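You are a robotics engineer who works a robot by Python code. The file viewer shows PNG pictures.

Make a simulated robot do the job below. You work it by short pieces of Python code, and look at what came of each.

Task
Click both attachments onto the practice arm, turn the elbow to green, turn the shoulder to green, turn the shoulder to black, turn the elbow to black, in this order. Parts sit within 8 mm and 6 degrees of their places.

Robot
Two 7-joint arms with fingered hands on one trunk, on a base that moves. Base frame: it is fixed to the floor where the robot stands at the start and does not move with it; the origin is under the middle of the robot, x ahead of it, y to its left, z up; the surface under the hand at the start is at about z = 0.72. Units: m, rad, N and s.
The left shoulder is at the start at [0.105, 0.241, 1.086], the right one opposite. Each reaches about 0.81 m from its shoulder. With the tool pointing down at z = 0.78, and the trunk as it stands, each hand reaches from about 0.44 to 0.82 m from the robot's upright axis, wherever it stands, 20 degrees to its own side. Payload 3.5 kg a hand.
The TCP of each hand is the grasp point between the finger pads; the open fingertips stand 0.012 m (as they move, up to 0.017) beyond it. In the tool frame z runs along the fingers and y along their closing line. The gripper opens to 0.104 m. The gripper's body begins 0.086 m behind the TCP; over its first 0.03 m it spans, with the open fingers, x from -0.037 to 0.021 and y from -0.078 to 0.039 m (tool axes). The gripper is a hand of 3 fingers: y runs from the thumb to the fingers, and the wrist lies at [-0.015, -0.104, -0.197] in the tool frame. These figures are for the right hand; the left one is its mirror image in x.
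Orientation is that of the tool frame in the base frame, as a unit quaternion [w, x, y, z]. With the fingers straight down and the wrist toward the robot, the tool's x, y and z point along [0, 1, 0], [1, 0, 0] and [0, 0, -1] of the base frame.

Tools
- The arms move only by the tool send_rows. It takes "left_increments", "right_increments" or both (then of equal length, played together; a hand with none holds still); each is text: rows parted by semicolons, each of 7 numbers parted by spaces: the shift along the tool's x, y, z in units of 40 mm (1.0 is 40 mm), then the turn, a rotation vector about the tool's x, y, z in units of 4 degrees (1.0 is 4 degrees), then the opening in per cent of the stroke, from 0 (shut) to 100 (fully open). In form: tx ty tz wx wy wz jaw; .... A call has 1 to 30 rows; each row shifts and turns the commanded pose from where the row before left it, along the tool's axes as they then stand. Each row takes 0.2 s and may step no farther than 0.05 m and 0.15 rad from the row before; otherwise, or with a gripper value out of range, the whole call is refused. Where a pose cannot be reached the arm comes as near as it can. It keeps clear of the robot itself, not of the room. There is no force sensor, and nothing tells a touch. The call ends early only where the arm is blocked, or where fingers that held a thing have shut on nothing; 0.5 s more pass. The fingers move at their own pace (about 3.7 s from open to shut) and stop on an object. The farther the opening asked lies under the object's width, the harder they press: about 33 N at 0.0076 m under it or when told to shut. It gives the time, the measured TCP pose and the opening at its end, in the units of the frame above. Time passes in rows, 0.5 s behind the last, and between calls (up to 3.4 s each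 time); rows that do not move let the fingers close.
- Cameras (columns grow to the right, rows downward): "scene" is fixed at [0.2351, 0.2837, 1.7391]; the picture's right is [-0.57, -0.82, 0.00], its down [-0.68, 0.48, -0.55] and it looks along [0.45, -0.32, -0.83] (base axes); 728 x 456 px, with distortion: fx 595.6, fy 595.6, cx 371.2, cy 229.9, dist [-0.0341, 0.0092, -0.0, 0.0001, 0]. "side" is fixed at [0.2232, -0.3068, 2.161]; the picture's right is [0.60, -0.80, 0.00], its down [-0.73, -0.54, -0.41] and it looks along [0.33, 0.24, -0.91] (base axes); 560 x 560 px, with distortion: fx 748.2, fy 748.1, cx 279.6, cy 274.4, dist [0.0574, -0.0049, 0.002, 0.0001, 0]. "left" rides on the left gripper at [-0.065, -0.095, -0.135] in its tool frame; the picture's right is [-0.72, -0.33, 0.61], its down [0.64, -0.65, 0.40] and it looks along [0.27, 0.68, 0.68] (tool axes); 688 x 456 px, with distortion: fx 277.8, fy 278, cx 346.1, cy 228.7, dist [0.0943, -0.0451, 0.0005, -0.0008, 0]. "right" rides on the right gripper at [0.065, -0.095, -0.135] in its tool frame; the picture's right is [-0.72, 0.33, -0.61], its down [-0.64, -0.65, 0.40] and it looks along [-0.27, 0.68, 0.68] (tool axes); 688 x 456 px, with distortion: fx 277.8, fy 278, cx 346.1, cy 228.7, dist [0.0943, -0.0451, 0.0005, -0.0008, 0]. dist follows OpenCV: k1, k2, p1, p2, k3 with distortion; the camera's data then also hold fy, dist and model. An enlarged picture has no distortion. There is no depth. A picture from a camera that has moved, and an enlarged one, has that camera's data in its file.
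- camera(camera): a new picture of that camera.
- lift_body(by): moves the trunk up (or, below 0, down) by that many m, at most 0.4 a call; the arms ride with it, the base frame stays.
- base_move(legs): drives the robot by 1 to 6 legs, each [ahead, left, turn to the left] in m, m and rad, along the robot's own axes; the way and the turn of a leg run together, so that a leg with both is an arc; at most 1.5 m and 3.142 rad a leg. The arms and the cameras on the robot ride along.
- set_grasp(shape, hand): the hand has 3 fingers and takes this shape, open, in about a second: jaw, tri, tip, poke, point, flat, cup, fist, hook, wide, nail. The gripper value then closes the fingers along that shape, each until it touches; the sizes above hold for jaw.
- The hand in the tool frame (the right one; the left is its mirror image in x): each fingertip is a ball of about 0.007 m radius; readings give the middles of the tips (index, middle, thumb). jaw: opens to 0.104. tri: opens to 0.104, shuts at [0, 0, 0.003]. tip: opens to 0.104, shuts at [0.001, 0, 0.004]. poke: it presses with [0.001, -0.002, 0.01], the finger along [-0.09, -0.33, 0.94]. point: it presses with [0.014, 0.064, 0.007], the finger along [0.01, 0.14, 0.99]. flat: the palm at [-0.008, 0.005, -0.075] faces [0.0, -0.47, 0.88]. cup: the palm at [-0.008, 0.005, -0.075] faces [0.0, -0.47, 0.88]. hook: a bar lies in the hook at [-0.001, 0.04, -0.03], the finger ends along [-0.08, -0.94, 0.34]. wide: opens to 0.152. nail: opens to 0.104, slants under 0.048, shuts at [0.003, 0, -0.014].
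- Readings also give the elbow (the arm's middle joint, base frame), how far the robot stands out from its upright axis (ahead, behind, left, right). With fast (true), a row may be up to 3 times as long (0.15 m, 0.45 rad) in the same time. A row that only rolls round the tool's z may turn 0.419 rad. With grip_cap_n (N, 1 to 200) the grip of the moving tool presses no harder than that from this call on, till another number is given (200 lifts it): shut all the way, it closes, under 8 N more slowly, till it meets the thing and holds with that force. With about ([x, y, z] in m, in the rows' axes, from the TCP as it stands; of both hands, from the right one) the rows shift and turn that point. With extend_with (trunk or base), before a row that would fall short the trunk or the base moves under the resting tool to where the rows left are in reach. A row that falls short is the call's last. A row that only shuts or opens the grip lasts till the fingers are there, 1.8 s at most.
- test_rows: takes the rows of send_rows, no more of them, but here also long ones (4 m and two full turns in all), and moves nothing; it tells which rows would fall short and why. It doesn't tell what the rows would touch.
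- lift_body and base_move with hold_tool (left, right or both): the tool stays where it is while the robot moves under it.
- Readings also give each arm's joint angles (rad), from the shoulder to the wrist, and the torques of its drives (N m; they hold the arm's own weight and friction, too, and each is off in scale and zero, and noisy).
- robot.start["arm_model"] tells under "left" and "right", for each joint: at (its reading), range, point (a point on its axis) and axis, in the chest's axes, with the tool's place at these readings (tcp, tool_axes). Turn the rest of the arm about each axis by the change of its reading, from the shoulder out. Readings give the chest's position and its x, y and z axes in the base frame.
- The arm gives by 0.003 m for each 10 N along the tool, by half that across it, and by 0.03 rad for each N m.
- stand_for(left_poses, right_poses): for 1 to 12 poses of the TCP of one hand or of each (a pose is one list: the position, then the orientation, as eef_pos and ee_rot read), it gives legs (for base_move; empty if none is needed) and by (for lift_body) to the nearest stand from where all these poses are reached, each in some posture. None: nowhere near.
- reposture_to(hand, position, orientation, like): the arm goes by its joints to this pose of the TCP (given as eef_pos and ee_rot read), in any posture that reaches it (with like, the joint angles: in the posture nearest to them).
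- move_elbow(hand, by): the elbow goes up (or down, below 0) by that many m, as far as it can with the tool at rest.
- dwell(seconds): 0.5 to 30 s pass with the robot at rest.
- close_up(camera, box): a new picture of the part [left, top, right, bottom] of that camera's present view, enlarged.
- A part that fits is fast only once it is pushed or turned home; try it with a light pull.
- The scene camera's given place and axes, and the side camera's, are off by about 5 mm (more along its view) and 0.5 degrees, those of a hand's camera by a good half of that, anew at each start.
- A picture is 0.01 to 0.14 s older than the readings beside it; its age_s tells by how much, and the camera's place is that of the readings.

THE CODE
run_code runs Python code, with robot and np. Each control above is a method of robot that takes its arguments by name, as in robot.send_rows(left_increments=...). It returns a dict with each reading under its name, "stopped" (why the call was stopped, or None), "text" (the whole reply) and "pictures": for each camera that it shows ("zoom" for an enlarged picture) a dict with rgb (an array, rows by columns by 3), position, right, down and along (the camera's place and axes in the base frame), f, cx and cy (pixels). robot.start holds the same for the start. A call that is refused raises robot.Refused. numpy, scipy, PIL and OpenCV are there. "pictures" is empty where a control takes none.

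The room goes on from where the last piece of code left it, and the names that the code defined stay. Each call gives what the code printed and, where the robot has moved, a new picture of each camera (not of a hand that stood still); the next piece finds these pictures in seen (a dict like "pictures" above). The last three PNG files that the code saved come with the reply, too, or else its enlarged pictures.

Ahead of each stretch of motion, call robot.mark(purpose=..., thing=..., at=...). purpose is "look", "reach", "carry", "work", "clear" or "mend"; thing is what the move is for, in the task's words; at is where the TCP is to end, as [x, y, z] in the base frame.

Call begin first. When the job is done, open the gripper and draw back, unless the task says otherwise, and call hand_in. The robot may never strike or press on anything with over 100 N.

Request:
begin()

```text
The code runs in /workdir/runs/start0.
time_s: 0.0
left_eef_pos: [0.4426, 0.232, 1.189]
left_ee_rot: [0.0, 0.707, 0.707, 0.0]
left_grip_width: 0.1037
left_shape: jaw
left_fingertips: [[-0.0063, 0.0578, 0.0029], [0.0111, 0.0589, 0.0041], [-0.0003, -0.059, 0.0023]]
left_joint angles: [2.299, 0.85, -1.021, 1.918, 1.618, -2.011, 1.051]
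left_joint torques: [9.14, -2.34, 3.78, -2.67, -0.31, 0.26, -0.02]
left_elbow: [0.2898, 0.4499, 1.2011]
right_eef_pos: [0.5186, -0.1836, 1.1591]
right_ee_rot: [-0.001, 0.707, 0.707, 0.0]
right_grip_width: 0.1035
right_shape: jaw
right_fingertips: [[0.0057, 0.0583, 0.0027], [-0.0103, 0.059, 0.0044], [0.0007, -0.0595, 0.0021]]
right_joint angles: [2.075, 0.618, -0.939, 1.765, 1.318, -2.011, 0.99]
right_joint torques: [8.26, -0.36, 7.37, -1.75, -0.53, -0.01, 0.0]
right_elbow: [0.3497, -0.3956, 1.1709]
trunk travel left (down, up): [-0.184, 0.57]
robot x, y, heading: [0.0027, -0.0046, -0.0]
stands out: [0.595, 0.24, 0.525, 0.472]
chest position: [0.086, 0.0015, 1.0912]
chest axes: [[0.9712, 0.0, -0.2384], [0.0, 1.0, 0.0], [0.2384, 0.0, 0.9712]]
at 0 s; pictures: scene, right, left, side
```

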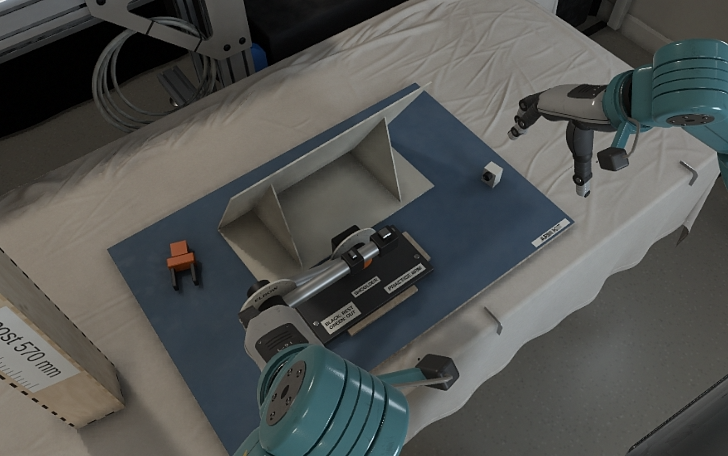

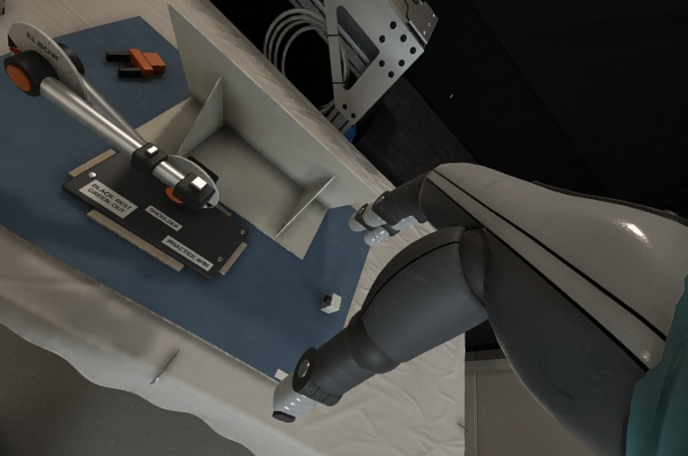

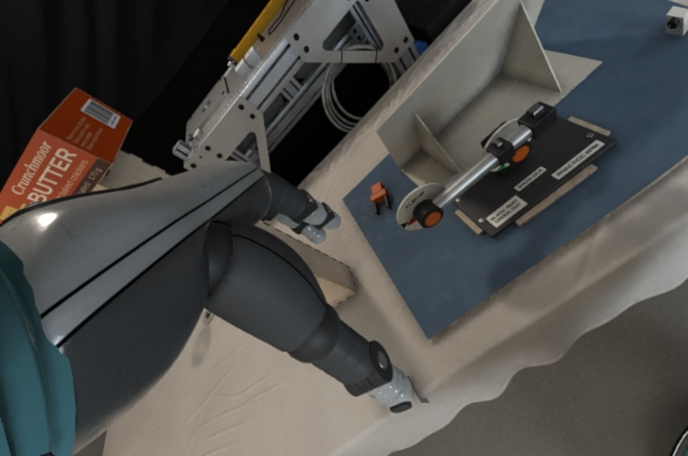

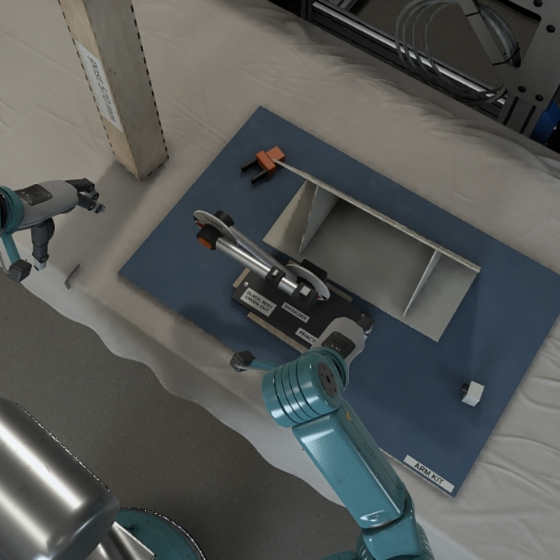

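```python
from PIL import Image
import json
print(robot.start.keys())
def save(p,name): Image.fromarray(np.asarray(p['rgb']).astype(np.uint8)).save(name)
Z={}
def cu(cam,box,name):
    r=robot.close_up(camera=cam,box=box); p=r['pictures']['zoom']; Z[name]=p; save(p,name+'.png'); return p
p=cu('scene',[230,190,450,350],'s1')
print({k:v for k,v in p.items() if k!='rgb'},p['rgb'].shape)
cu('side',[180,190,390,370],'d1')
cu('right',[0,10,270,290],'r1')
print(robot.start['arm_model'])
```

```text
dict_keys(['stopped', 'text', 'time_s', 'left_eef_pos', 'left_ee_rot', 'left_grip_width', 'left_shape', 'left_fingertips', 'left_joint angles', 'left_joint torques', 'left_elbow', 'right_eef_pos', 'right_ee_rot', 'right_grip_width', 'right_shape', 'right_fingertips', 'right_joint angles', 'right_joint torques', 'right_elbow', 'trunk travel left (down, up)', 'robot x, y, heading', 'stands out', 'chest position', 'chest axes', 'pictures', 'arm_model'])
{'position': array([0.2351, 0.2837, 1.7391]), 'right': array([-0.5728, -0.8197,  0.    ]), 'down': array([-0.6827,  0.477 , -0.5535]), 'along': array([ 0.4537, -0.317 , -0.8329]), 'f': 1682.6, 'cx': 452.5, 'cy': 112.9, 'age_s': 0.093} (453, 728, 3)
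{'left': {'at': [2.29825, 0.8491, -1.02119, 1.91899, 1.61827, -2.0101, 1.05121], 'range': [[-1.15192, 2.96706], [-0.40143, 2.56563], [-2.56563, 2.56563], [0.03491, 2.51327], [-2.86234, 2.86234], [-2.00713, 2.00713], [-3.00197, 3.00197]], 'point': [[0.02, 0.1735, 0.0], [0.02, 0.2405, 0.0], [0.0646, 0.3084, 0.0397], [0.1726, 0.4507, 0.1559], [0.1831, 0.3955, 0.2308], [0.1745, 0.2468, 0.3476], [0.2172, 0.2468, 0.3128]], 'axis': [[0.0, -1.0, 0.0], [-0.6649, 0.0, 0.7469], [-0.4934, -0.7507, -0.4393], [0.8599, -0.3451, -0.3761], [0.0454, 0.7857, -0.617], [-0.5487, -0.4965, -0.6726], [-0.7749, 0.0, 0.6321]], 'slides': [False, False, False, False, False, False, False], 'tcp': [0.323, 0.2317, 0.1809], 'tool_axes': [[-0.0001, 1.0, 0.0], [0.9712, 0.0001, 0.2384], [0.2384, 0.0, -0.9712]]}, 'right': {'at': [2.07502, 0.61785, -0.93899, 1.76453, 1.31807, -2.0101, 0.98995], 'range': [[-1.15192, 2.96706], [-0.40143, 2.56563], [-2.56563, 2.56563], [0.03491, 2.51327], [-2.86234, 2.86234], [-2.00713, 2.00713], [-3.00197, 3.00197]], 'point': [[0.02, -0.1735, 0.0], [0.02, -0.2405, 0.0], [0.0846, -0.2929, 0.0356], [0.2388, -0.3964, 0.1401], [0.2582, -0.3416, 0.2135], [0.2552, -0.1983, 0.3372], [0.2978, -0.1983, 0.3024]], 'axis': [[0.0, -1.0, 0.0], [0.4831, 0.0, -0.8756], [0.7136, -0.5794, 0.3938], [-0.6895, -0.4814, 0.5412], [-0.0158, 0.757, 0.6532], [0.5288, -0.5482, 0.648], [0.7748, 0.0, -0.6322]], 'slides': [False, False, False, False, False, False, False], 'tcp': [0.4036, -0.1832, 0.1705], 'tool_axes': [[-0.0005, 1.0, -0.0006], [0.9712, 0.0006, 0.2383], [0.2383, -0.0004, -0.9712]]}}
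at 0 s; pictures: s1.png, d1.png, r1.png
```

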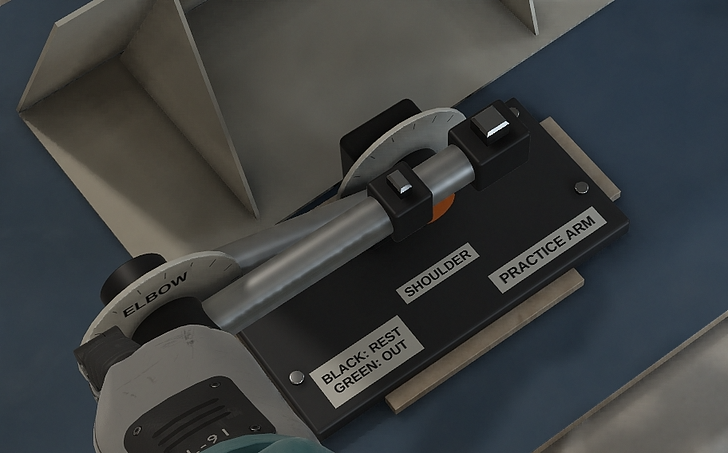

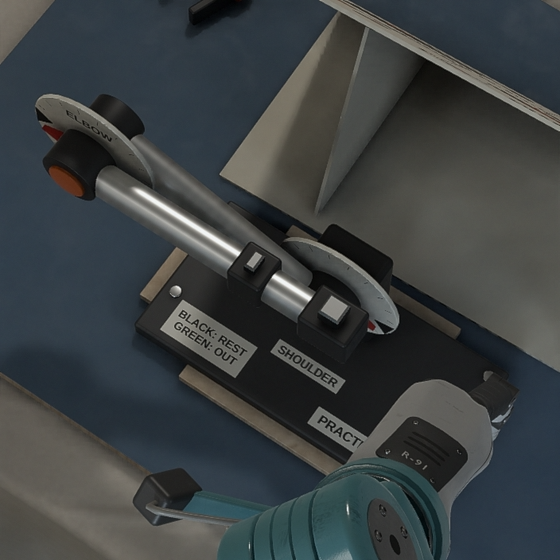

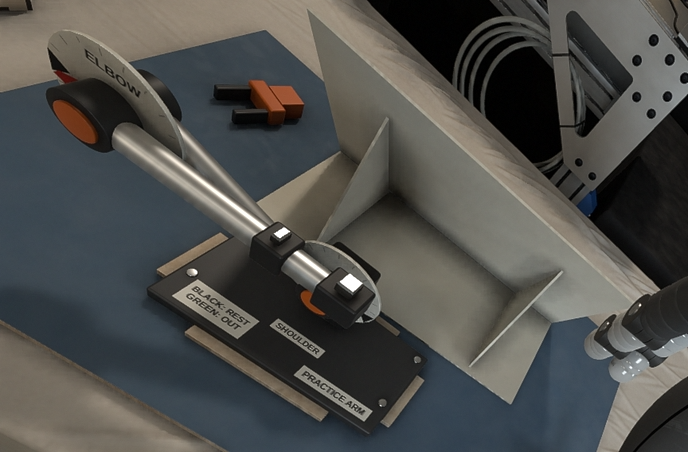

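```python
cu('scene',[140,225,235,305],'s2')
cu('scene',[460,145,530,200],'s3')
cu('scene',[330,212,410,280],'s4')
```

```text
at 0 s; pictures: s2.png, s3.png, s4.png
```

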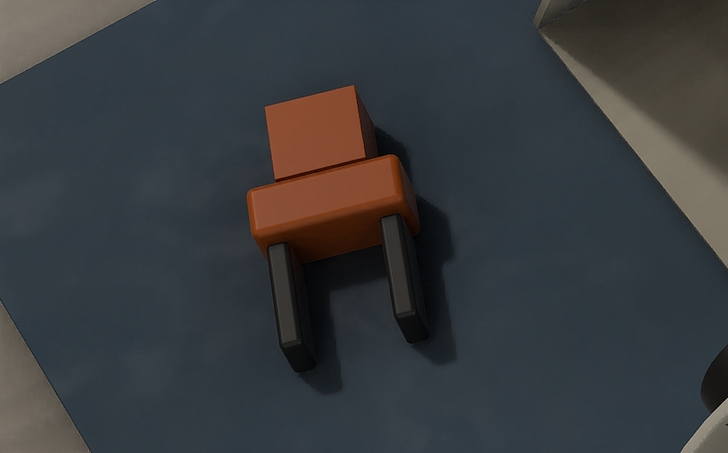

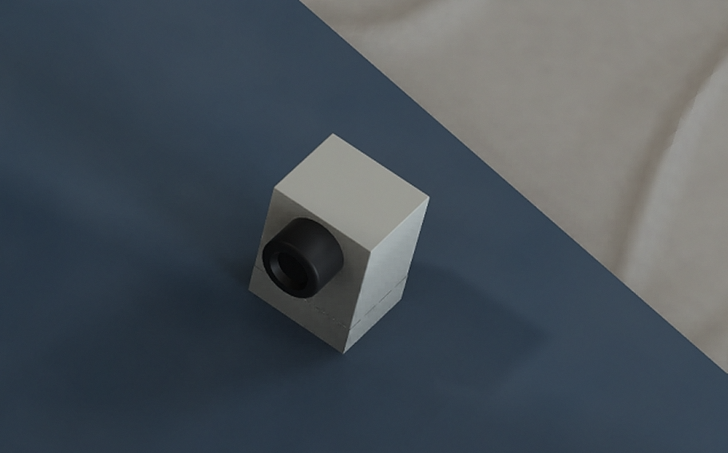

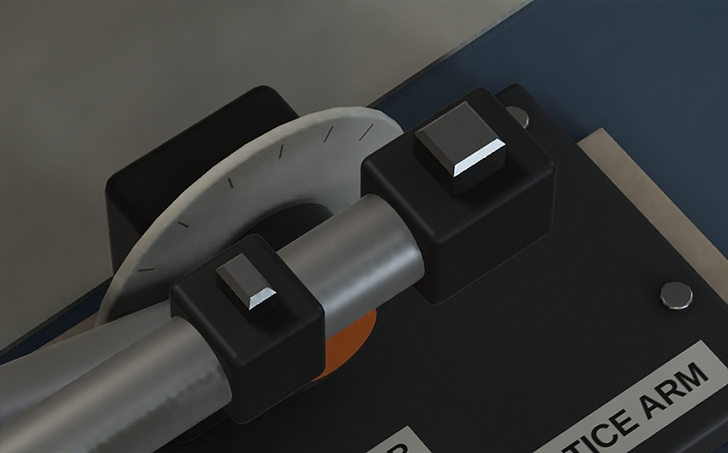

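```python
cu('side',[225,125,305,205],'d2')
cu('side',[440,360,505,425],'d3')
cu('side',[255,245,340,330],'d4')
```

```text
at 0 s; pictures: d2.png, d3.png, d4.png
```

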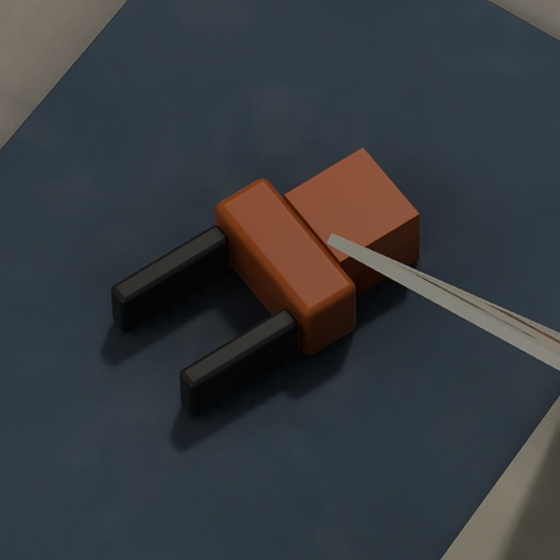

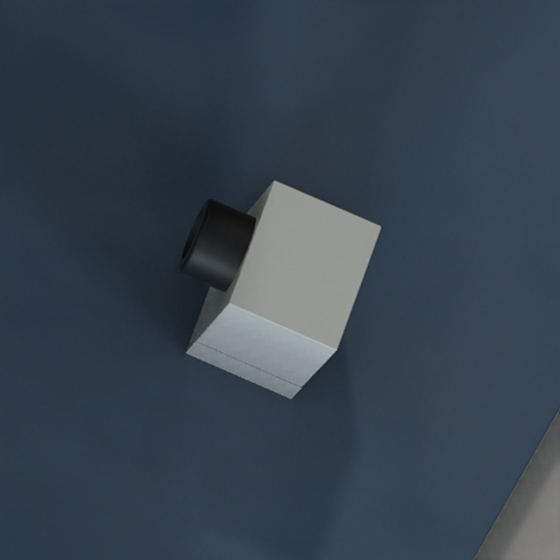

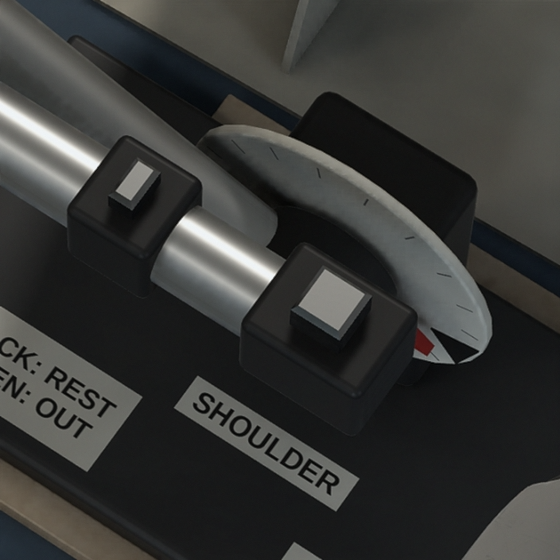

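```python
cu('left',[380,80,630,250],'l1')
cu('left',[350,165,465,240],'l2')
cu('left',[465,90,580,180],'l3')
```

```text
at 0 s; pictures: l1.png, l2.png, l3.png
```

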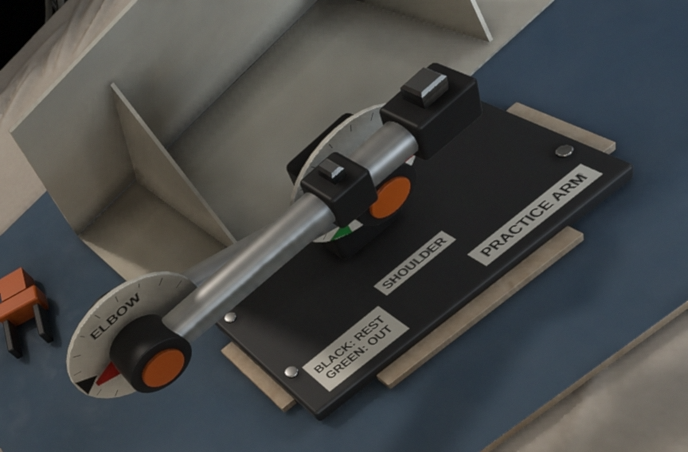

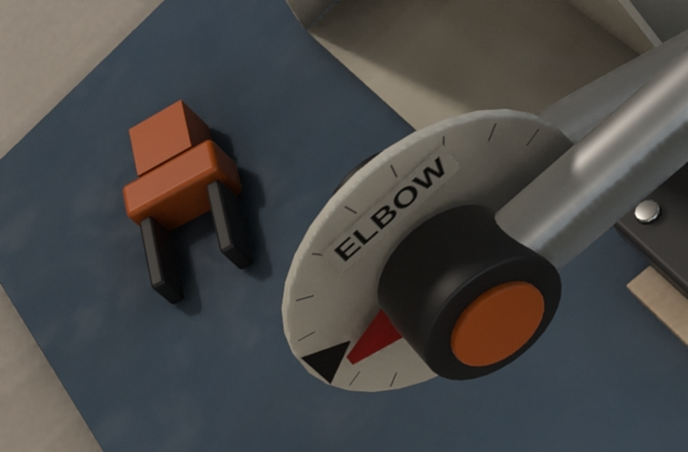

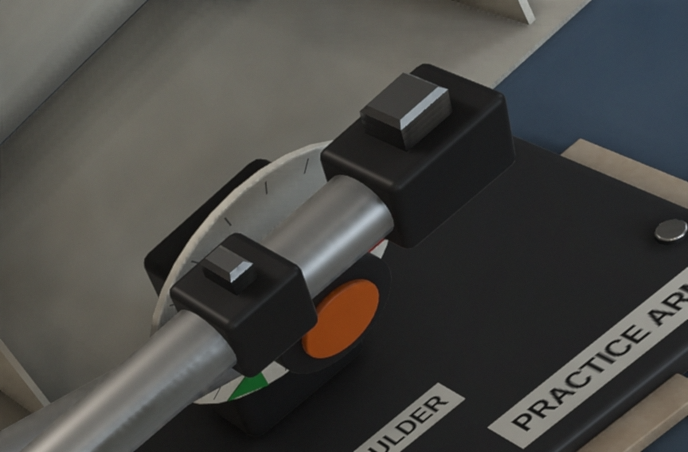

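```python
cu('right',[120,130,235,220],'r2')
cu('right',[0,15,175,115],'r3')
cu('right',[280,265,395,340],'r4')
```

```text
at 0 s; pictures: r2.png, r3.png, r4.png
```

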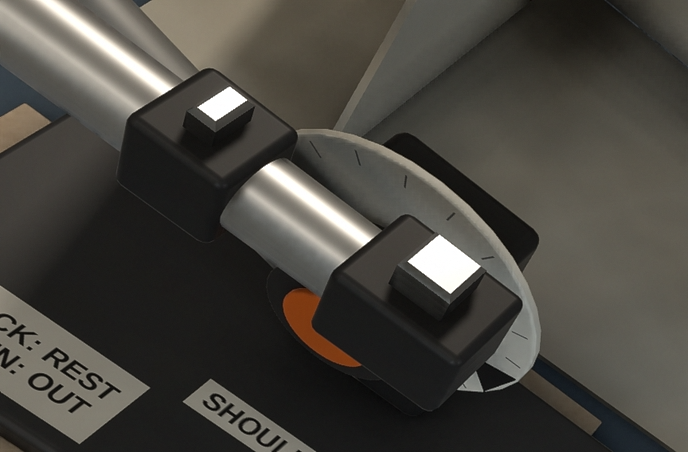

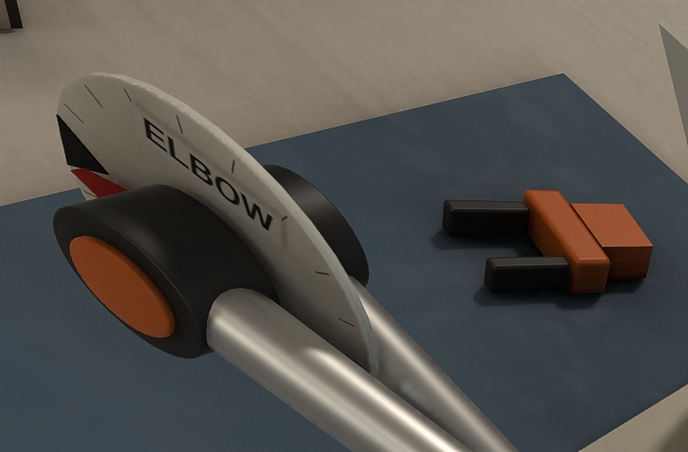

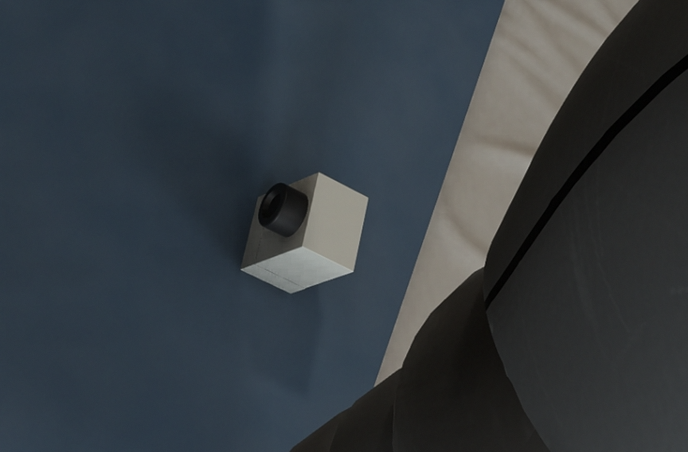

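```python
cu('left',[590,0,688,70],'l4')
cu('side',[180,190,260,270],'d5')
cu('scene',[0,240,200,456],'s5')
```

```text
at 0 s; pictures: l4.png, d5.png, s5.png
```

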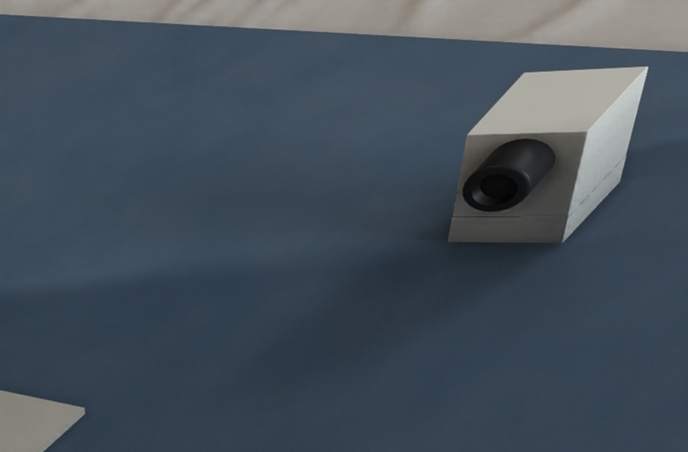

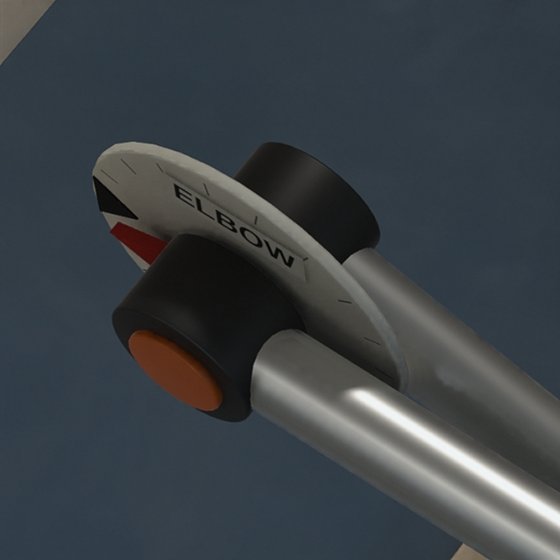

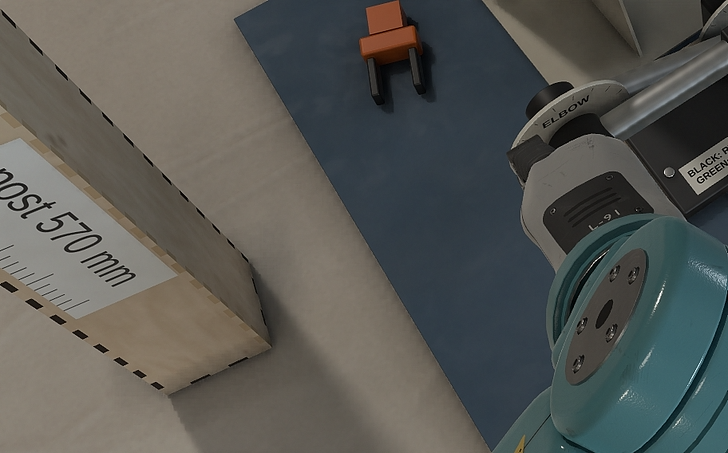

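```python
from scipy.spatial.transform import Rotation as Rot
from scipy.optimize import least_squares
np.set_printoptions(precision=4,suppress=True,linewidth=160)
def camof(name): return {'s':'scene','d':'side','r':'right','l':'left'}[name[0]]
corr={c:np.zeros(6) for c in ['scene','side','right','left']}
def pose(p,c=None):
    R=np.array([p['right'],p['down'],p['along']],float).T
    U,_,Vt=np.linalg.svd(R); R=U@Vt
    t=np.array(p['position'],float)
    if c is not None:
        t=t+R@c[:3]; R=R@Rot.from_rotvec(c[3:]).as_matrix()
    return R,t
def proj(name,X,c=None):
    p=Z[name]; R,t=pose(p,corr[camof(name)] if c is None else c)
    q=(np.atleast_2d(X)-t)@R
    return np.squeeze(np.stack([p['f']*q[:,0]/q[:,2]+p['cx'],p['f']*q[:,1]/q[:,2]+p['cy']],1))
def ray(name,uv):
    p=Z[name]; R,t=pose(p,corr[camof(name)])
    d=R@np.array([(uv[0]-p['cx'])/p['f'],(uv[1]-p['cy'])/p['f'],1]); return t,d/np.linalg.norm(d)
def tri(obs):
    A=np.zeros((3,3));b=np.zeros(3);rs=[]
    for n,uv in obs.items():
        t,d=ray(n,uv);M=np.eye(3)-np.outer(d,d);A+=M;b+=M@t;rs.append((t,M))
    X=np.linalg.solve(A,b); return X,[round(float(np.linalg.norm(M@(X-t))*1000),1) for t,M in rs]
def onz(name,uv,z):
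    t,d=ray(name,uv); return t+d*(z-t[2])/d[2]
OBS={
'B++':dict(s4=(416,131),d4=(322,269),r2=(439,235)),
'B+-':dict(s4=(464,102),d4=(364,294),r2=(481,266),l3=(404,73)),
'B--':dict(s4=(498,139),d4=(337,331),r2=(449,292),l3=(438,86)),
'B-+':dict(s4=(454,165),d4=(295,305),r2=(408,261),l3=(400,119)),
'S++':dict(s4=(222,264),d4=(139,161),r2=(229,87)),
'S+-':dict(s4=(241,253),d4=(154,170),r2=(247,99),l3=(220,247)),
'S--':dict(s4=(268,287),d4=(131,201),r2=(216,120),l3=(246,260)),
'S-+':dict(s4=(250,297),d4=(116,192),r2=(198,107),l3=(231,272)),
'C+l':dict(s3=(275,187),d3=(275,181),r4=(319,172),l4=(469,134)),
'C-l':dict(s3=(370,251),d3=(230,302),r4=(302,246),l4=(587,131)),
'C+b':dict(s3=(333,134),d3=(381,227),r4=(368,198),l4=(525,72)),
'C-b':dict(s3=(429,197),d3=(337,349),r4=(353,271),l4=(648,66)),
'c+l':dict(s3=(249,289),l4=(448,241)),
'c-l':dict(s3=(344,353),d3=(186,352),r4=(240,270),l4=(563,243)),
'c-b':dict(s3=(402,298),d3=(292,399),r4=(292,293),l4=(620,181)),
'Gf+':dict(s2=(265,107),d2=(364,148),l2=(129,128),r3=(623,204)),
'Gf-':dict(s2=(355,86),d2=(419,213),l2=(181,100),r3=(653,245)),
'Gn-':dict(s2=(366,157),d2=(341,260),l2=(192,144),r3=(603,248)),
'Gn+':dict(s2=(275,179),d2=(286,196),l2=(139,173),r3=(570,204)),
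'scr1':dict(s1=(297,377),d1=(175,291),r1=(192,272),l1=(292,371)),
'scr2':dict(s4=(677,294),r1=(382,402),l3=(671,229)),
}
for k,o in OBS.items(): print(k,*tri(o))
def bundle(OBS,free=('scene','side','right','left')):
    keys=list(OBS); X0=np.array([tri(OBS[k])[0] for k in keys])
    sig={'scene':[.004,.004,.007,.007,.007,.007],'side':[.004,.004,.007,.007,.007,.007],'right':[.002,.002,.004,.004,.004,.004],'left':[.002,.002,.004,.004,.004,.004]}
    def f(x):
        cs=dict(corr); r=[]
        for i,c in enumerate(free): cs[c]=x[6*i:6*i+6]; r+=list(cs[c]/sig[c])
        X=x[6*len(free):].reshape(-1,3)
        for k,P in zip(keys,X):
            for n,uv in OBS[k].items(): r+=list((proj(n,P,cs[camof(n)])-uv)/1.2)
        return np.array(r)
    s=least_squares(f,np.concatenate([np.concatenate([corr[c] for c in free]),X0.ravel()]),loss='soft_l1',x_scale=0.003)
    for i,c in enumerate(free): corr[c]=s.x[6*i:6*i+6]
    cov=np.linalg.inv(s.jac.T@s.jac); print('sd first pt',np.sqrt(np.diag(cov))[6*len(free):6*len(free)+3])
    return dict(zip(keys,s.x[6*len(free):].reshape(-1,3)))
P=bundle(OBS); print(corr)
for k,o in OBS.items(): print(k,P[k],tri(o)[1])
```

```text
B++ [ 0.6694 -0.0301  0.933 ] [3.7, 4.4, 2.8]
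B+- [ 0.6706 -0.0429  0.9331] [5.1, 3.7, 2.8, 3.0]
B-- [ 0.6572 -0.0432  0.9338] [5.5, 3.5, 2.6, 3.4]
B-+ [ 0.6568 -0.0302  0.9339] [5.2, 3.7, 3.1, 3.2]
S++ [0.6659 0.0297 0.9311] [3.9, 4.4, 2.1]
S+- [0.6669 0.0254 0.9308] [5.1, 3.7, 2.4, 2.6]
S-- [0.6558 0.0249 0.9309] [5.3, 3.5, 2.5, 2.6]
S-+ [0.6559 0.0299 0.9307] [5.2, 3.3, 2.5, 2.9]
C+l [ 0.7563 -0.3626  0.78  ] [5.6, 3.6, 3.0, 4.0]
C-l [ 0.727  -0.3687  0.7797] [5.6, 3.6, 3.0, 4.2]
C+b [ 0.7612 -0.3866  0.7799] [5.6, 3.6, 3.1, 4.2]
C-b [ 0.7318 -0.3927  0.7798] [5.7, 3.7, 2.9, 4.2]
c+l [ 0.751  -0.3562  0.7452] [4.8, 4.8]
c-l [ 0.7264 -0.3686  0.7384] [5.6, 3.7, 3.0, 4.2]
c-b [ 0.7315 -0.393   0.7386] [5.8, 3.4, 3.0, 4.4]
Gf+ [0.9676 0.2526 0.7674] [5.4, 3.2, 2.1, 3.4]
Gf- [0.958  0.2241 0.7673] [5.7, 3.6, 1.9, 3.5]
Gn- [0.93   0.2331 0.7666] [5.6, 4.1, 2.0, 3.3]
Gn+ [0.9387 0.2617 0.7672] [5.1, 3.2, 2.1, 2.8]
scr1 [0.6663 0.1076 0.7597] [5.5, 3.3, 2.9, 3.0]
scr2 [ 0.6757 -0.1269  0.7557] [5.0, 1.2, 4.6]
sd first pt [0.0038 0.0022 0.0044]
{'scene': array([-0.0024, -0.0006,  0.0008,  0.0034, -0.0013,  0.0016]), 'side': array([ 0.0002,  0.0045, -0.0032,  0.0006,  0.0018,  0.0014]), 'right': array([-0.0005, -0.0018,  0.0008, -0.0007, -0.0007, -0.0024]), 'left': array([ 0.0011, -0.0001, -0.0038, -0.0007,  0.0011,  0.0007])}
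B++ [ 0.6724 -0.0309  0.9301] [0.4, 0.5, 0.4]
B+- [ 0.6718 -0.0445  0.9321] [0.1, 0.1, 0.1, 0.2]
B-- [ 0.6584 -0.0448  0.9327] [0.4, 0.2, 0.2, 0.3]
B-+ [ 0.6581 -0.0318  0.9326] [0.1, 0.3, 0.4, 0.2]
S++ [0.6683 0.0291 0.9293] [0.3, 0.1, 0.4]
S+- [0.6681 0.0239 0.93  ] [0.3, 0.3, 0.2, 0.4]
S-- [0.657  0.0235 0.9298] [0.3, 0.2, 0.2, 0.2]
S-+ [0.6571 0.0286 0.9295] [0.1, 0.1, 0.0, 0.2]
C+l [ 0.7588 -0.3663  0.7767] [0.0, 0.0, 0.2, 0.1]
C-l [ 0.7293 -0.3723  0.7764] [0.1, 0.1, 0.2, 0.1]
C+b [ 0.7638 -0.3903  0.7765] [0.1, 0.1, 0.0, 0.2]
C-b [ 0.7341 -0.3965  0.7764] [0.2, 0.1, 0.1, 0.2]
c+l [ 0.7597 -0.3666  0.7341] [0.1, 0.1]
c-l [ 0.7288 -0.3722  0.7349] [0.3, 0.1, 0.2, 0.2]
c-b [ 0.7339 -0.3968  0.7349] [0.1, 0.2, 0.3, 0.2]
Gf+ [0.971  0.2522 0.7643] [0.1, 0.3, 0.2, 0.2]
Gf- [0.9613 0.2235 0.7644] [0.4, 0.1, 0.6, 0.6]
Gn- [0.933  0.2326 0.7639] [0.1, 0.6, 0.2, 0.3]
Gn+ [0.942  0.2614 0.7642] [0.5, 0.3, 0.4, 0.5]
scr1 [0.668  0.1065 0.7571] [0.2, 0.4, 0.4, 0.1]
scr2 [ 0.6767 -0.1275  0.7564] [0.3, 0.1, 0.3]
at 0 s; pictures: none, as the robot has not moved
```

```python
for k,o in {
'elbowcap':dict(l2=(498,323),d5=(175,370),r3=(121,287)),
'blackTipE':dict(l2=(350,341),d5=(138,219),r3=(110,175)),
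'redTipE':dict(l2=(350,360),d5=(115,228),r3=(76,170)),
'lblA':dict(s1=(309,375),d1=(160,332),r1=(172,296),l1=(303,371)),
'lblB':dict(s1=(336,408),d1=(235,377),r1=(235,339),l1=(329,394)),
'lblC':dict(s1=(423,349),d1=(256,347),r1=(258,321),l1=(409,329)),
'PA1':dict(s1=(607,223),r1=(373,409),l1=(602,173)),
'PA2':dict(s1=(503,293),r1=(293,376),l1=(485,266),d1=(308,422)),
}.items(): print(k,*tri(o))
cu('scene',[90,60,600,400],'s6')
cu('side',[100,90,560,510],'d6')
cu('left',[320,0,688,350],'l6')
```

```text
elbowcap [0.6412 0.1749 0.9063] [0.1, 0.2, 0.3]
blackTipE [0.6717 0.2122 0.905 ] [0.1, 0.3, 0.3]
redTipE [0.6654 0.2155 0.9054] [0.3, 0.1, 0.3]
lblA [0.6459 0.0985 0.7639] [15.1, 14.0, 12.4, 11.4]
lblB [0.6982 0.0719 0.6028] [3.5, 14.4, 1.6, 16.9]
lblC [0.6564 0.0282 0.7488] [13.6, 13.3, 13.5, 13.2]
PA1 [ 0.6505 -0.1247  0.7573] [5.9, 11.2, 5.3]
PA2 [ 0.6434 -0.0367  0.7521] [0.7, 1.2, 0.8, 0.5]
at 0 s; pictures: s6.png, d6.png, l6.png
```

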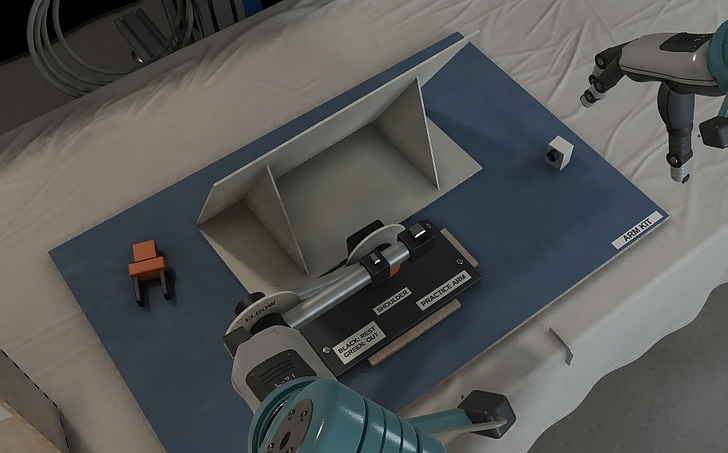

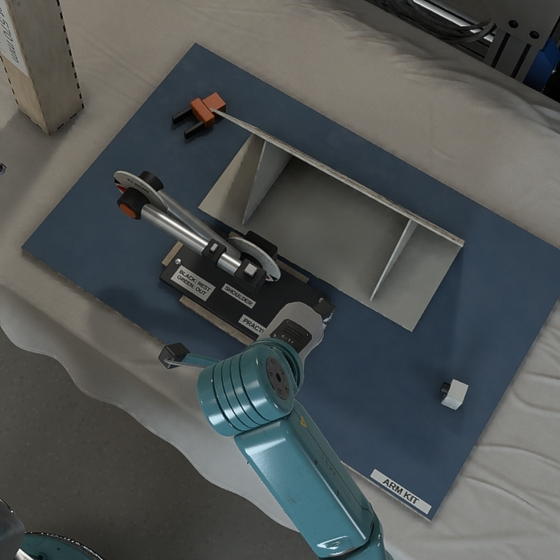

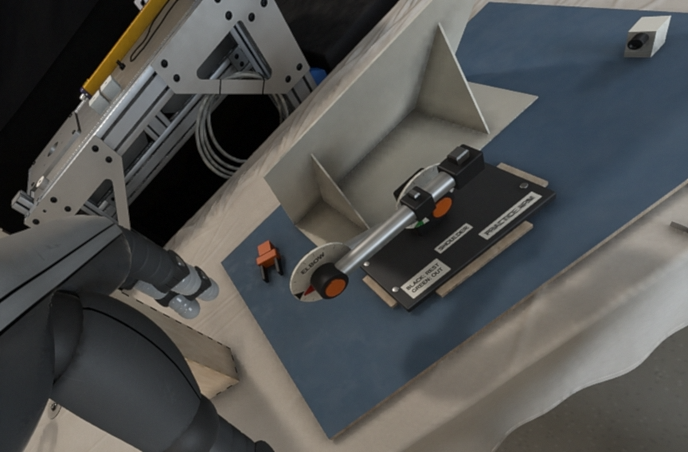

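```python
import cv2
for k,o in {
'wallTL':dict(s6=(213,186),d6=(214,110),l6=(265,178),r1=(308,10)),
'wallTR':dict(s6=(479,32),d6=(464,242)),
'wallbaseR':dict(s6=(483,168),d6=(413,331),l6=(538,97),r1=(513,403)),
'matFL':dict(s6=(48,251),d6=(195,43),r3=(563,73)),
'matNL':dict(d6=(22,247),l6=(332,438)),
'matNR':dict(s6=(669,216),d6=(432,520)),
'post1':dict(s5=(270,347),d6=(84,110),l6=(238,382)),
'post2':dict(s5=(168,394),d6=(49,135)),
'plateNL':dict(d1=(136,321),r1=(148,287),l1=(320,414)),
'plateNR':dict(s1=(629,222),r1=(371,430),l1=(634,167)),
}.items(): print(k,*tri(o))
yaw=np.radians(2.13)
U=np.array([np.sin(yaw),-np.cos(yaw),0]); N=np.array([np.cos(yaw),np.sin(yaw),0]); W=np.array([0,0,1.])
O=np.array([0.6637,0.0,0])
def A2W(a): a=np.asarray(a,float); return O+a[...,0:1]*U+a[...,1:2]*N+a[...,2:3]*W
def W2A(X): X=np.asarray(X,float)-O; return np.stack([X@U,X@N,X@W],-1)
for k in P: 
    if k[0] in 'BSs': print(k,W2A(P[k]))
print(W2A([0.6412,0.1749,0.9063]),W2A([0.6717,0.2122,0.905]),W2A([0.6654,0.2155,0.9054]))
def rect(name,n,u0,u1,z0,z1,s=3000,step=0.01):
    us=np.arange(u0,u1,1/s); zs=np.arange(z1,z0,-1/s)
    G=np.stack(np.meshgrid(us,zs),-1); X=A2W(np.stack([G[...,0],np.full(G.shape[:2],n),G[...,1]],-1))
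    uv=proj(name,X.reshape(-1,3)).reshape(G.shape).astype(np.float32)
    im=cv2.remap(np.asarray(Z[name]['rgb']).astype(np.uint8),uv[...,0],uv[...,1],cv2.INTER_CUBIC)
    im=(255*(im/255.)**0.7).astype(np.uint8)
    if step:
      for u in np.arange(np.ceil(u0/step)*step,u1,step):
        x=int((u-u0)*s); cv2.line(im,(x,0),(x,6),(255,255,0),1)
        if round(u/step)%2==0: cv2.putText(im,'%d'%round(u*1000),(x-12,18),0,0.35,(255,255,0),1)
      for z in np.arange(np.ceil(z0/step)*step,z1,step):
        y=int((z1-z)*s); cv2.line(im,(0,y),(6,y),(255,255,0),1); cv2.putText(im,'%d'%round(z*1000),(8,y+3),0,0.35,(255,255,0),1)
        for u in np.arange(np.ceil(u0/step)*step,u1,step): cv2.circle(im,(int((u-u0)*s),y),1,(0,255,255),-1)
    return im
Image.fromarray(np.hstack([rect(n,0.016,-0.245,-0.105,0.836,0.976) for n in ['l2','d5','r3']])).save('a.png')
Image.fromarray(np.hstack([rect(n,0.052,-0.07,0.08,0.75,0.90) for n in ['l3','d4','r2','s4']])).save('b.png')
```

```text
wallTL [0.8197 0.1467 0.9943] [1.0, 3.3, 0.9, 2.9]
wallTR [ 0.8483 -0.2696  0.9972] [4.1, 4.1]
wallbaseR [ 0.8051 -0.2734  0.7368] [1.5, 0.2, 1.4, 2.7]
matFL [1.0498 0.3595 0.7409] [1.4, 1.1, 0.6]
matNL [0.5317 0.3334 0.7535] [1.7, 1.7]
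matNR [ 0.5668 -0.4545  0.7309] [0.4, 0.4]
post1 [0.8172 0.4899 0.6235] [30.3, 37.8, 22.9]
post2 [0.8275 0.5759 0.5279] [20.7, 20.7]
plateNL [0.6293 0.1152 0.7547] [1.7, 0.9, 2.7]
plateNR [ 0.6395 -0.1388  0.7521] [1.1, 3.5, 2.4]
B++ [0.0312 0.0076 0.9301]
B+- [0.0448 0.0065 0.9321]
B-- [ 0.0446 -0.007   0.9327]
B-+ [ 0.0316 -0.0068  0.9326]
S++ [-0.0289  0.0057  0.9293]
S+- [-0.0238  0.0053  0.93  ]
S-- [-0.0237 -0.0058  0.9298]
S-+ [-0.0288 -0.0055  0.9295]
scr1 [-0.1063  0.0082  0.7571]
scr2 [0.1279 0.0083 0.7564]
[-0.1756 -0.016   0.9063] [-0.2118  0.0159  0.905 ] [-0.2153  0.0097  0.9054]
at 0 s; pictures: a.png, b.png
```

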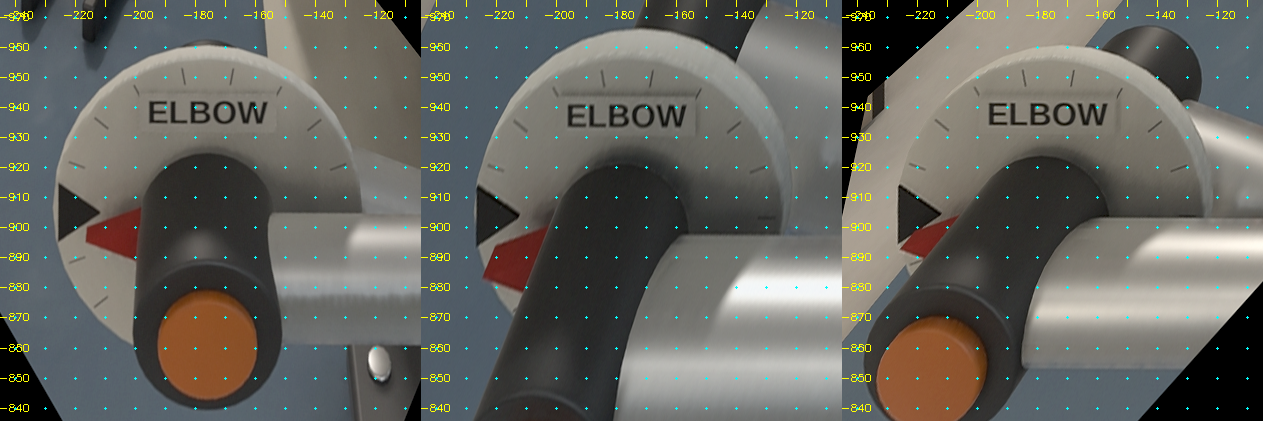

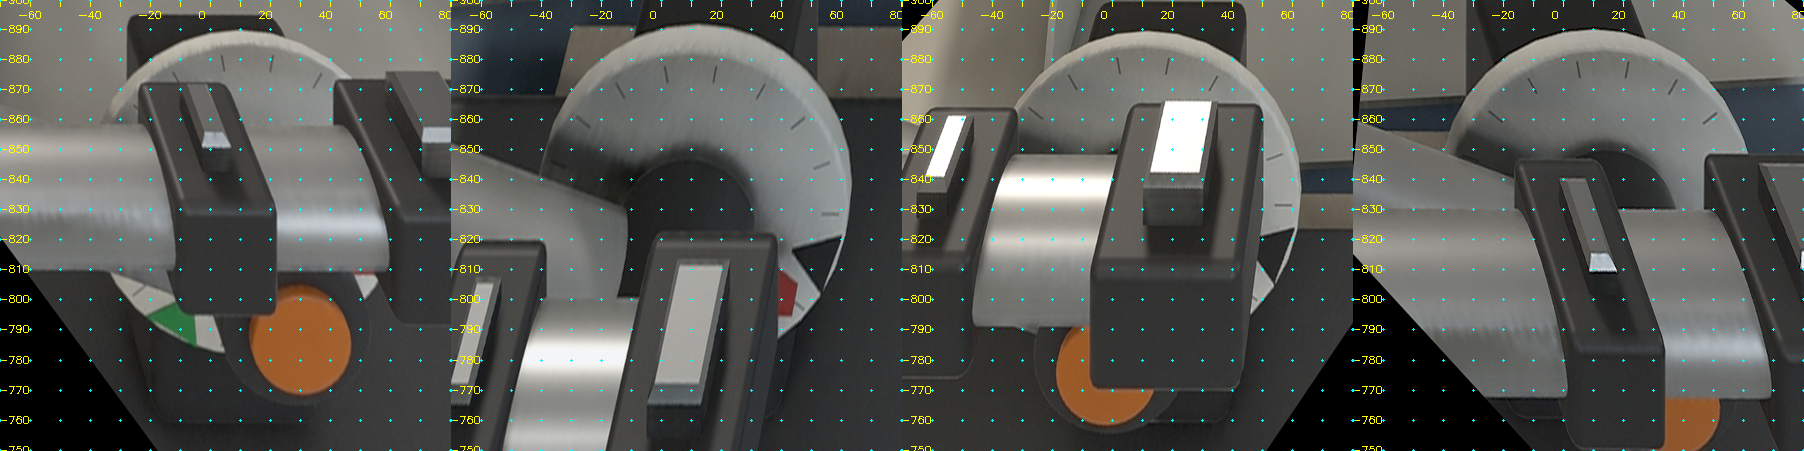

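```python
def bright(name,g=0.6,out=None):
    im=np.asarray(Z[name]['rgb'])/255.; Image.fromarray((255*im**g).astype(np.uint8)).save((out or name)+'.png')
cu('right',[98,38,175,88],'r5'); bright('r5')
cu('side',[236,138,292,194],'d7'); bright('d7')
cu('scene',[155,232,215,297],'s7'); bright('s7')
```

```text
at 0 s; pictures: r5.png, d7.png, s7.png
```

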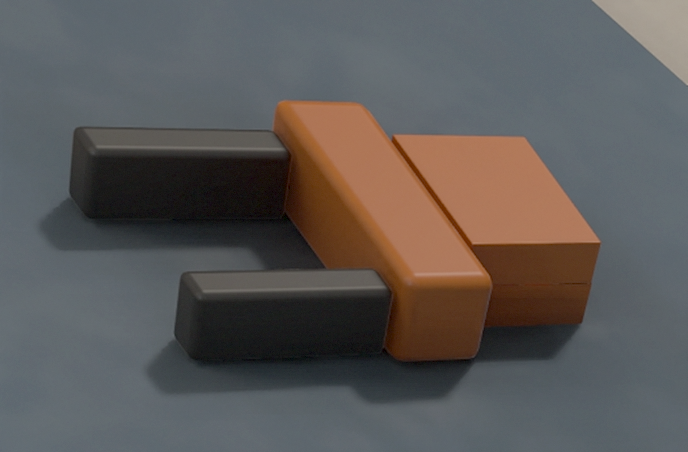

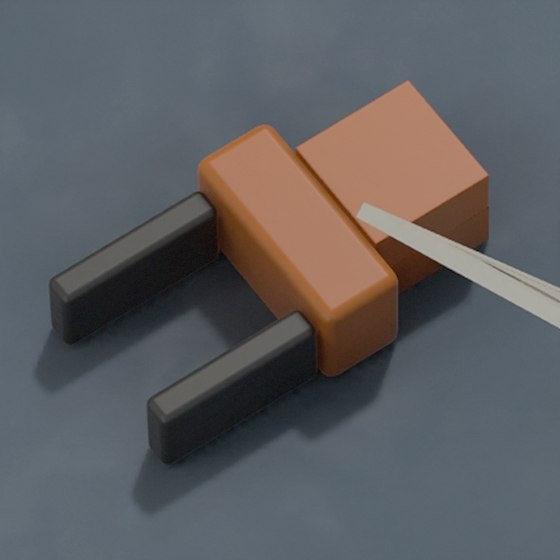

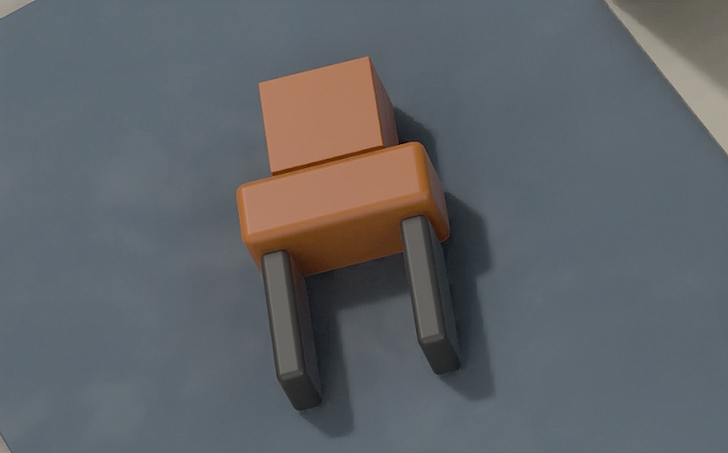

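```python
OBS['Gf+'].update(r5=(526,137),d7=(408,81),s7=(259,83))
OBS['Gf-'].update(r5=(600,241),d7=(488,175),s7=(369,57))
OBS['Gn+']=dict(r5=(393,135),d7=(297,149),s7=(271,171))
OBS['Gn-']=dict(s7=(383,145),d7=(376,243),l2=(192,144))
OBS['gf-']=dict(r5=(583,322),d7=(488,243))
OBS['gs-']=dict(r5=(591,283),d7=(488,209))
OBS['cs-l']=dict(s3=(349,330),d3=(196,343),l4=(567,217))
OBS['Bo--']=dict(s4=(505,146),d4=(338,342),r2=(446,305),l3=(449,90))
OBS['Bo-+']=dict(s4=(454,177),d4=(289,310),r2=(396,268),l3=(402,131))
OBS['Bb--']=dict(s4=(505,163),d4=(337,356),r2=(440,320),l3=(452,109))
OBS['Bb-+']=dict(s4=(453,195),d4=(289,325),r2=(392,283),l3=(406,150))
OBS['So--']=dict(s4=(276,293),d4=(130,213),r2=(215,132),l3=(254,265))
OBS['So-+']=dict(s4=(250,308),d4=(108,199),r2=(186,110),l3=(231,284))
OBS['Sb--']=dict(r2=(214,143),d4=(130,222),l3=(256,277))
P=bundle(OBS); print(corr)
for k,o in OBS.items(): print(k,P[k],W2A(P[k]) if k[0] in 'BSs' else '',tri(o)[1])
def boxpts(c,R,s):
    return np.array([c+R@(np.array([i,j,k])*s/2) for i in(-1,1) for j in(-1,1) for k in(-1,1)])
EDG=[(a,b) for a in range(8) for b in range(a+1,8) if bin(a^b).count('1')==1]
def overlay(name,boxes=(),pts=(),lines=(),g=0.6):
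    im=np.ascontiguousarray((255*(np.asarray(Z[name]['rgb'])/255.)**g).astype(np.uint8))
    for B in boxes:
        uv=proj(name,B)
        for a,b in EDG: cv2.line(im,tuple((uv[a]*16).astype(int)),tuple((uv[b]*16).astype(int)),(0,255,0),1,cv2.LINE_AA,4)
    for L in lines:
        cv2.polylines(im,[(proj(name,L)*16).astype(np.int32)],False,(255,255,0),1,cv2.LINE_AA,4)
    for X in pts: cv2.circle(im,tuple((proj(name,X)*16).astype(int)),40,(255,0,0),1,cv2.LINE_AA,4)
    return im
RA=np.array([U,N,W]).T
bx=[boxpts(A2W([0.0382,0,0.905]),RA,np.array([0.044,0.034,0.030])),boxpts(A2W([-0.0263,0,0.905]),RA,np.array([0.028,0.032,0.030])),
    boxpts(A2W([0.0382,0,0.925]),RA,np.array([0.016,0.016,0.010])),boxpts(A2W([-0.0263,0,0.9235]),RA,np.array([0.008,0.014,0.007]))]
Image.fromarray(np.hstack([overlay('s4',bx)[:452],overlay('l3',bx)[:452]])).save('a.png')
Image.fromarray(np.hstack([overlay('r2',bx)[:452],overlay('d4',bx)[:452]])).save('b.png')
```

```text
sd first pt [0.0038 0.0022 0.0044]
{'scene': array([-0.0024, -0.0009, -0.0001,  0.0032, -0.0014,  0.0015]), 'side': array([-0.0001,  0.0051, -0.0028,  0.0012,  0.0023,  0.002 ]), 'right': array([-0.0004, -0.002 ,  0.0012, -0.0012, -0.0009, -0.0029]), 'left': array([ 0.0012, -0.0001, -0.0039, -0.0008,  0.0009,  0.0007])}
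B++ [ 0.6727 -0.031   0.9297] [0.0313 0.0079 0.9297] [0.3, 0.5, 0.4]
B+- [ 0.6721 -0.0446  0.9318] [0.0449 0.0067 0.9318] [0.1, 0.2, 0.0, 0.3]
B-- [ 0.6586 -0.0449  0.9325] [ 0.0446 -0.0068  0.9325] [0.4, 0.3, 0.2, 0.2]
B-+ [ 0.6583 -0.0319  0.9324] [ 0.0316 -0.0066  0.9324] [0.2, 0.3, 0.4, 0.2]
S++ [0.6687 0.0291 0.9287] [-0.0289  0.0061  0.9287] [0.3, 0.2, 0.4]
S+- [0.6684 0.0239 0.9295] [-0.0237  0.0056  0.9295] [0.3, 0.4, 0.2, 0.5]
S-- [0.6573 0.0235 0.9294] [-0.0237 -0.0055  0.9294] [0.4, 0.3, 0.2, 0.3]
S-+ [0.6574 0.0285 0.929 ] [-0.0288 -0.0052  0.929 ] [0.2, 0.1, 0.1, 0.2]
C+l [ 0.7589 -0.3663  0.7766]  [0.0, 0.0, 0.2, 0.2]
C-l [ 0.7294 -0.3724  0.7764]  [0.0, 0.1, 0.1, 0.1]
C+b [ 0.7639 -0.3904  0.7764]  [0.1, 0.1, 0.0, 0.1]
C-b [ 0.7342 -0.3965  0.7764]  [0.2, 0.1, 0.1, 0.1]
c+l [ 0.7598 -0.3668  0.7339]  [0.1, 0.1]
c-l [ 0.7288 -0.3722  0.7349]  [0.2, 0.2, 0.2, 0.2]
c-b [ 0.7339 -0.3968  0.7348]  [0.1, 0.1, 0.3, 0.2]
Gf+ [0.9722 0.2526 0.763 ]  [0.2, 0.4, 0.3, 0.1, 0.2, 0.3, 0.1]
Gf- [0.9624 0.2238 0.7632]  [0.4, 0.3, 0.5, 0.4, 0.0, 0.1, 0.2]
Gn- [0.9335 0.233  0.7634]  [0.2, 0.2, 0.4]
Gn+ [0.9431 0.2621 0.7629]  [0.3, 0.2, 0.4]
scr1 [0.6684 0.1066 0.7562] [-0.1064  0.0087  0.7562] [0.1, 0.3, 0.2, 0.3]
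scr2 [ 0.6768 -0.1275  0.7561] [0.1279 0.0083 0.7561] [0.3, 0.1, 0.3]
gf- [0.9605 0.222  0.7401]  [0.1, 0.1]
gs- [0.962  0.2233 0.7507]  [0.0, 0.0]
cs-l [ 0.7291 -0.3723  0.7443]  [0.2, 0.4, 0.3]
Bo-- [ 0.6571 -0.0464  0.9295] [ 0.0461 -0.0084  0.9295] [0.2, 0.3, 0.4, 0.3]
Bo-+ [ 0.6568 -0.0307  0.9295] [ 0.0304 -0.0081  0.9295] [0.1, 0.5, 0.6, 0.1]
Bb-- [ 0.6572 -0.0466  0.9212] [ 0.0464 -0.0082  0.9212] [0.1, 0.4, 0.1, 0.4]
Bb-+ [ 0.6574 -0.0311  0.9202] [ 0.0308 -0.0074  0.9202] [0.2, 0.5, 0.3, 0.3]
So-- [0.6558 0.0222 0.9268] [-0.0225 -0.0071  0.9268] [0.1, 0.2, 0.3, 0.1]
So-+ [0.6556 0.03   0.9271] [-0.0303 -0.0069  0.9271] [0.3, 0.5, 0.3, 0.4]
Sb-- [0.6563 0.0225 0.9208] [-0.0228 -0.0065  0.9208] [0.8, 0.7, 0.3]
at 0 s; pictures: a.png, b.png
```

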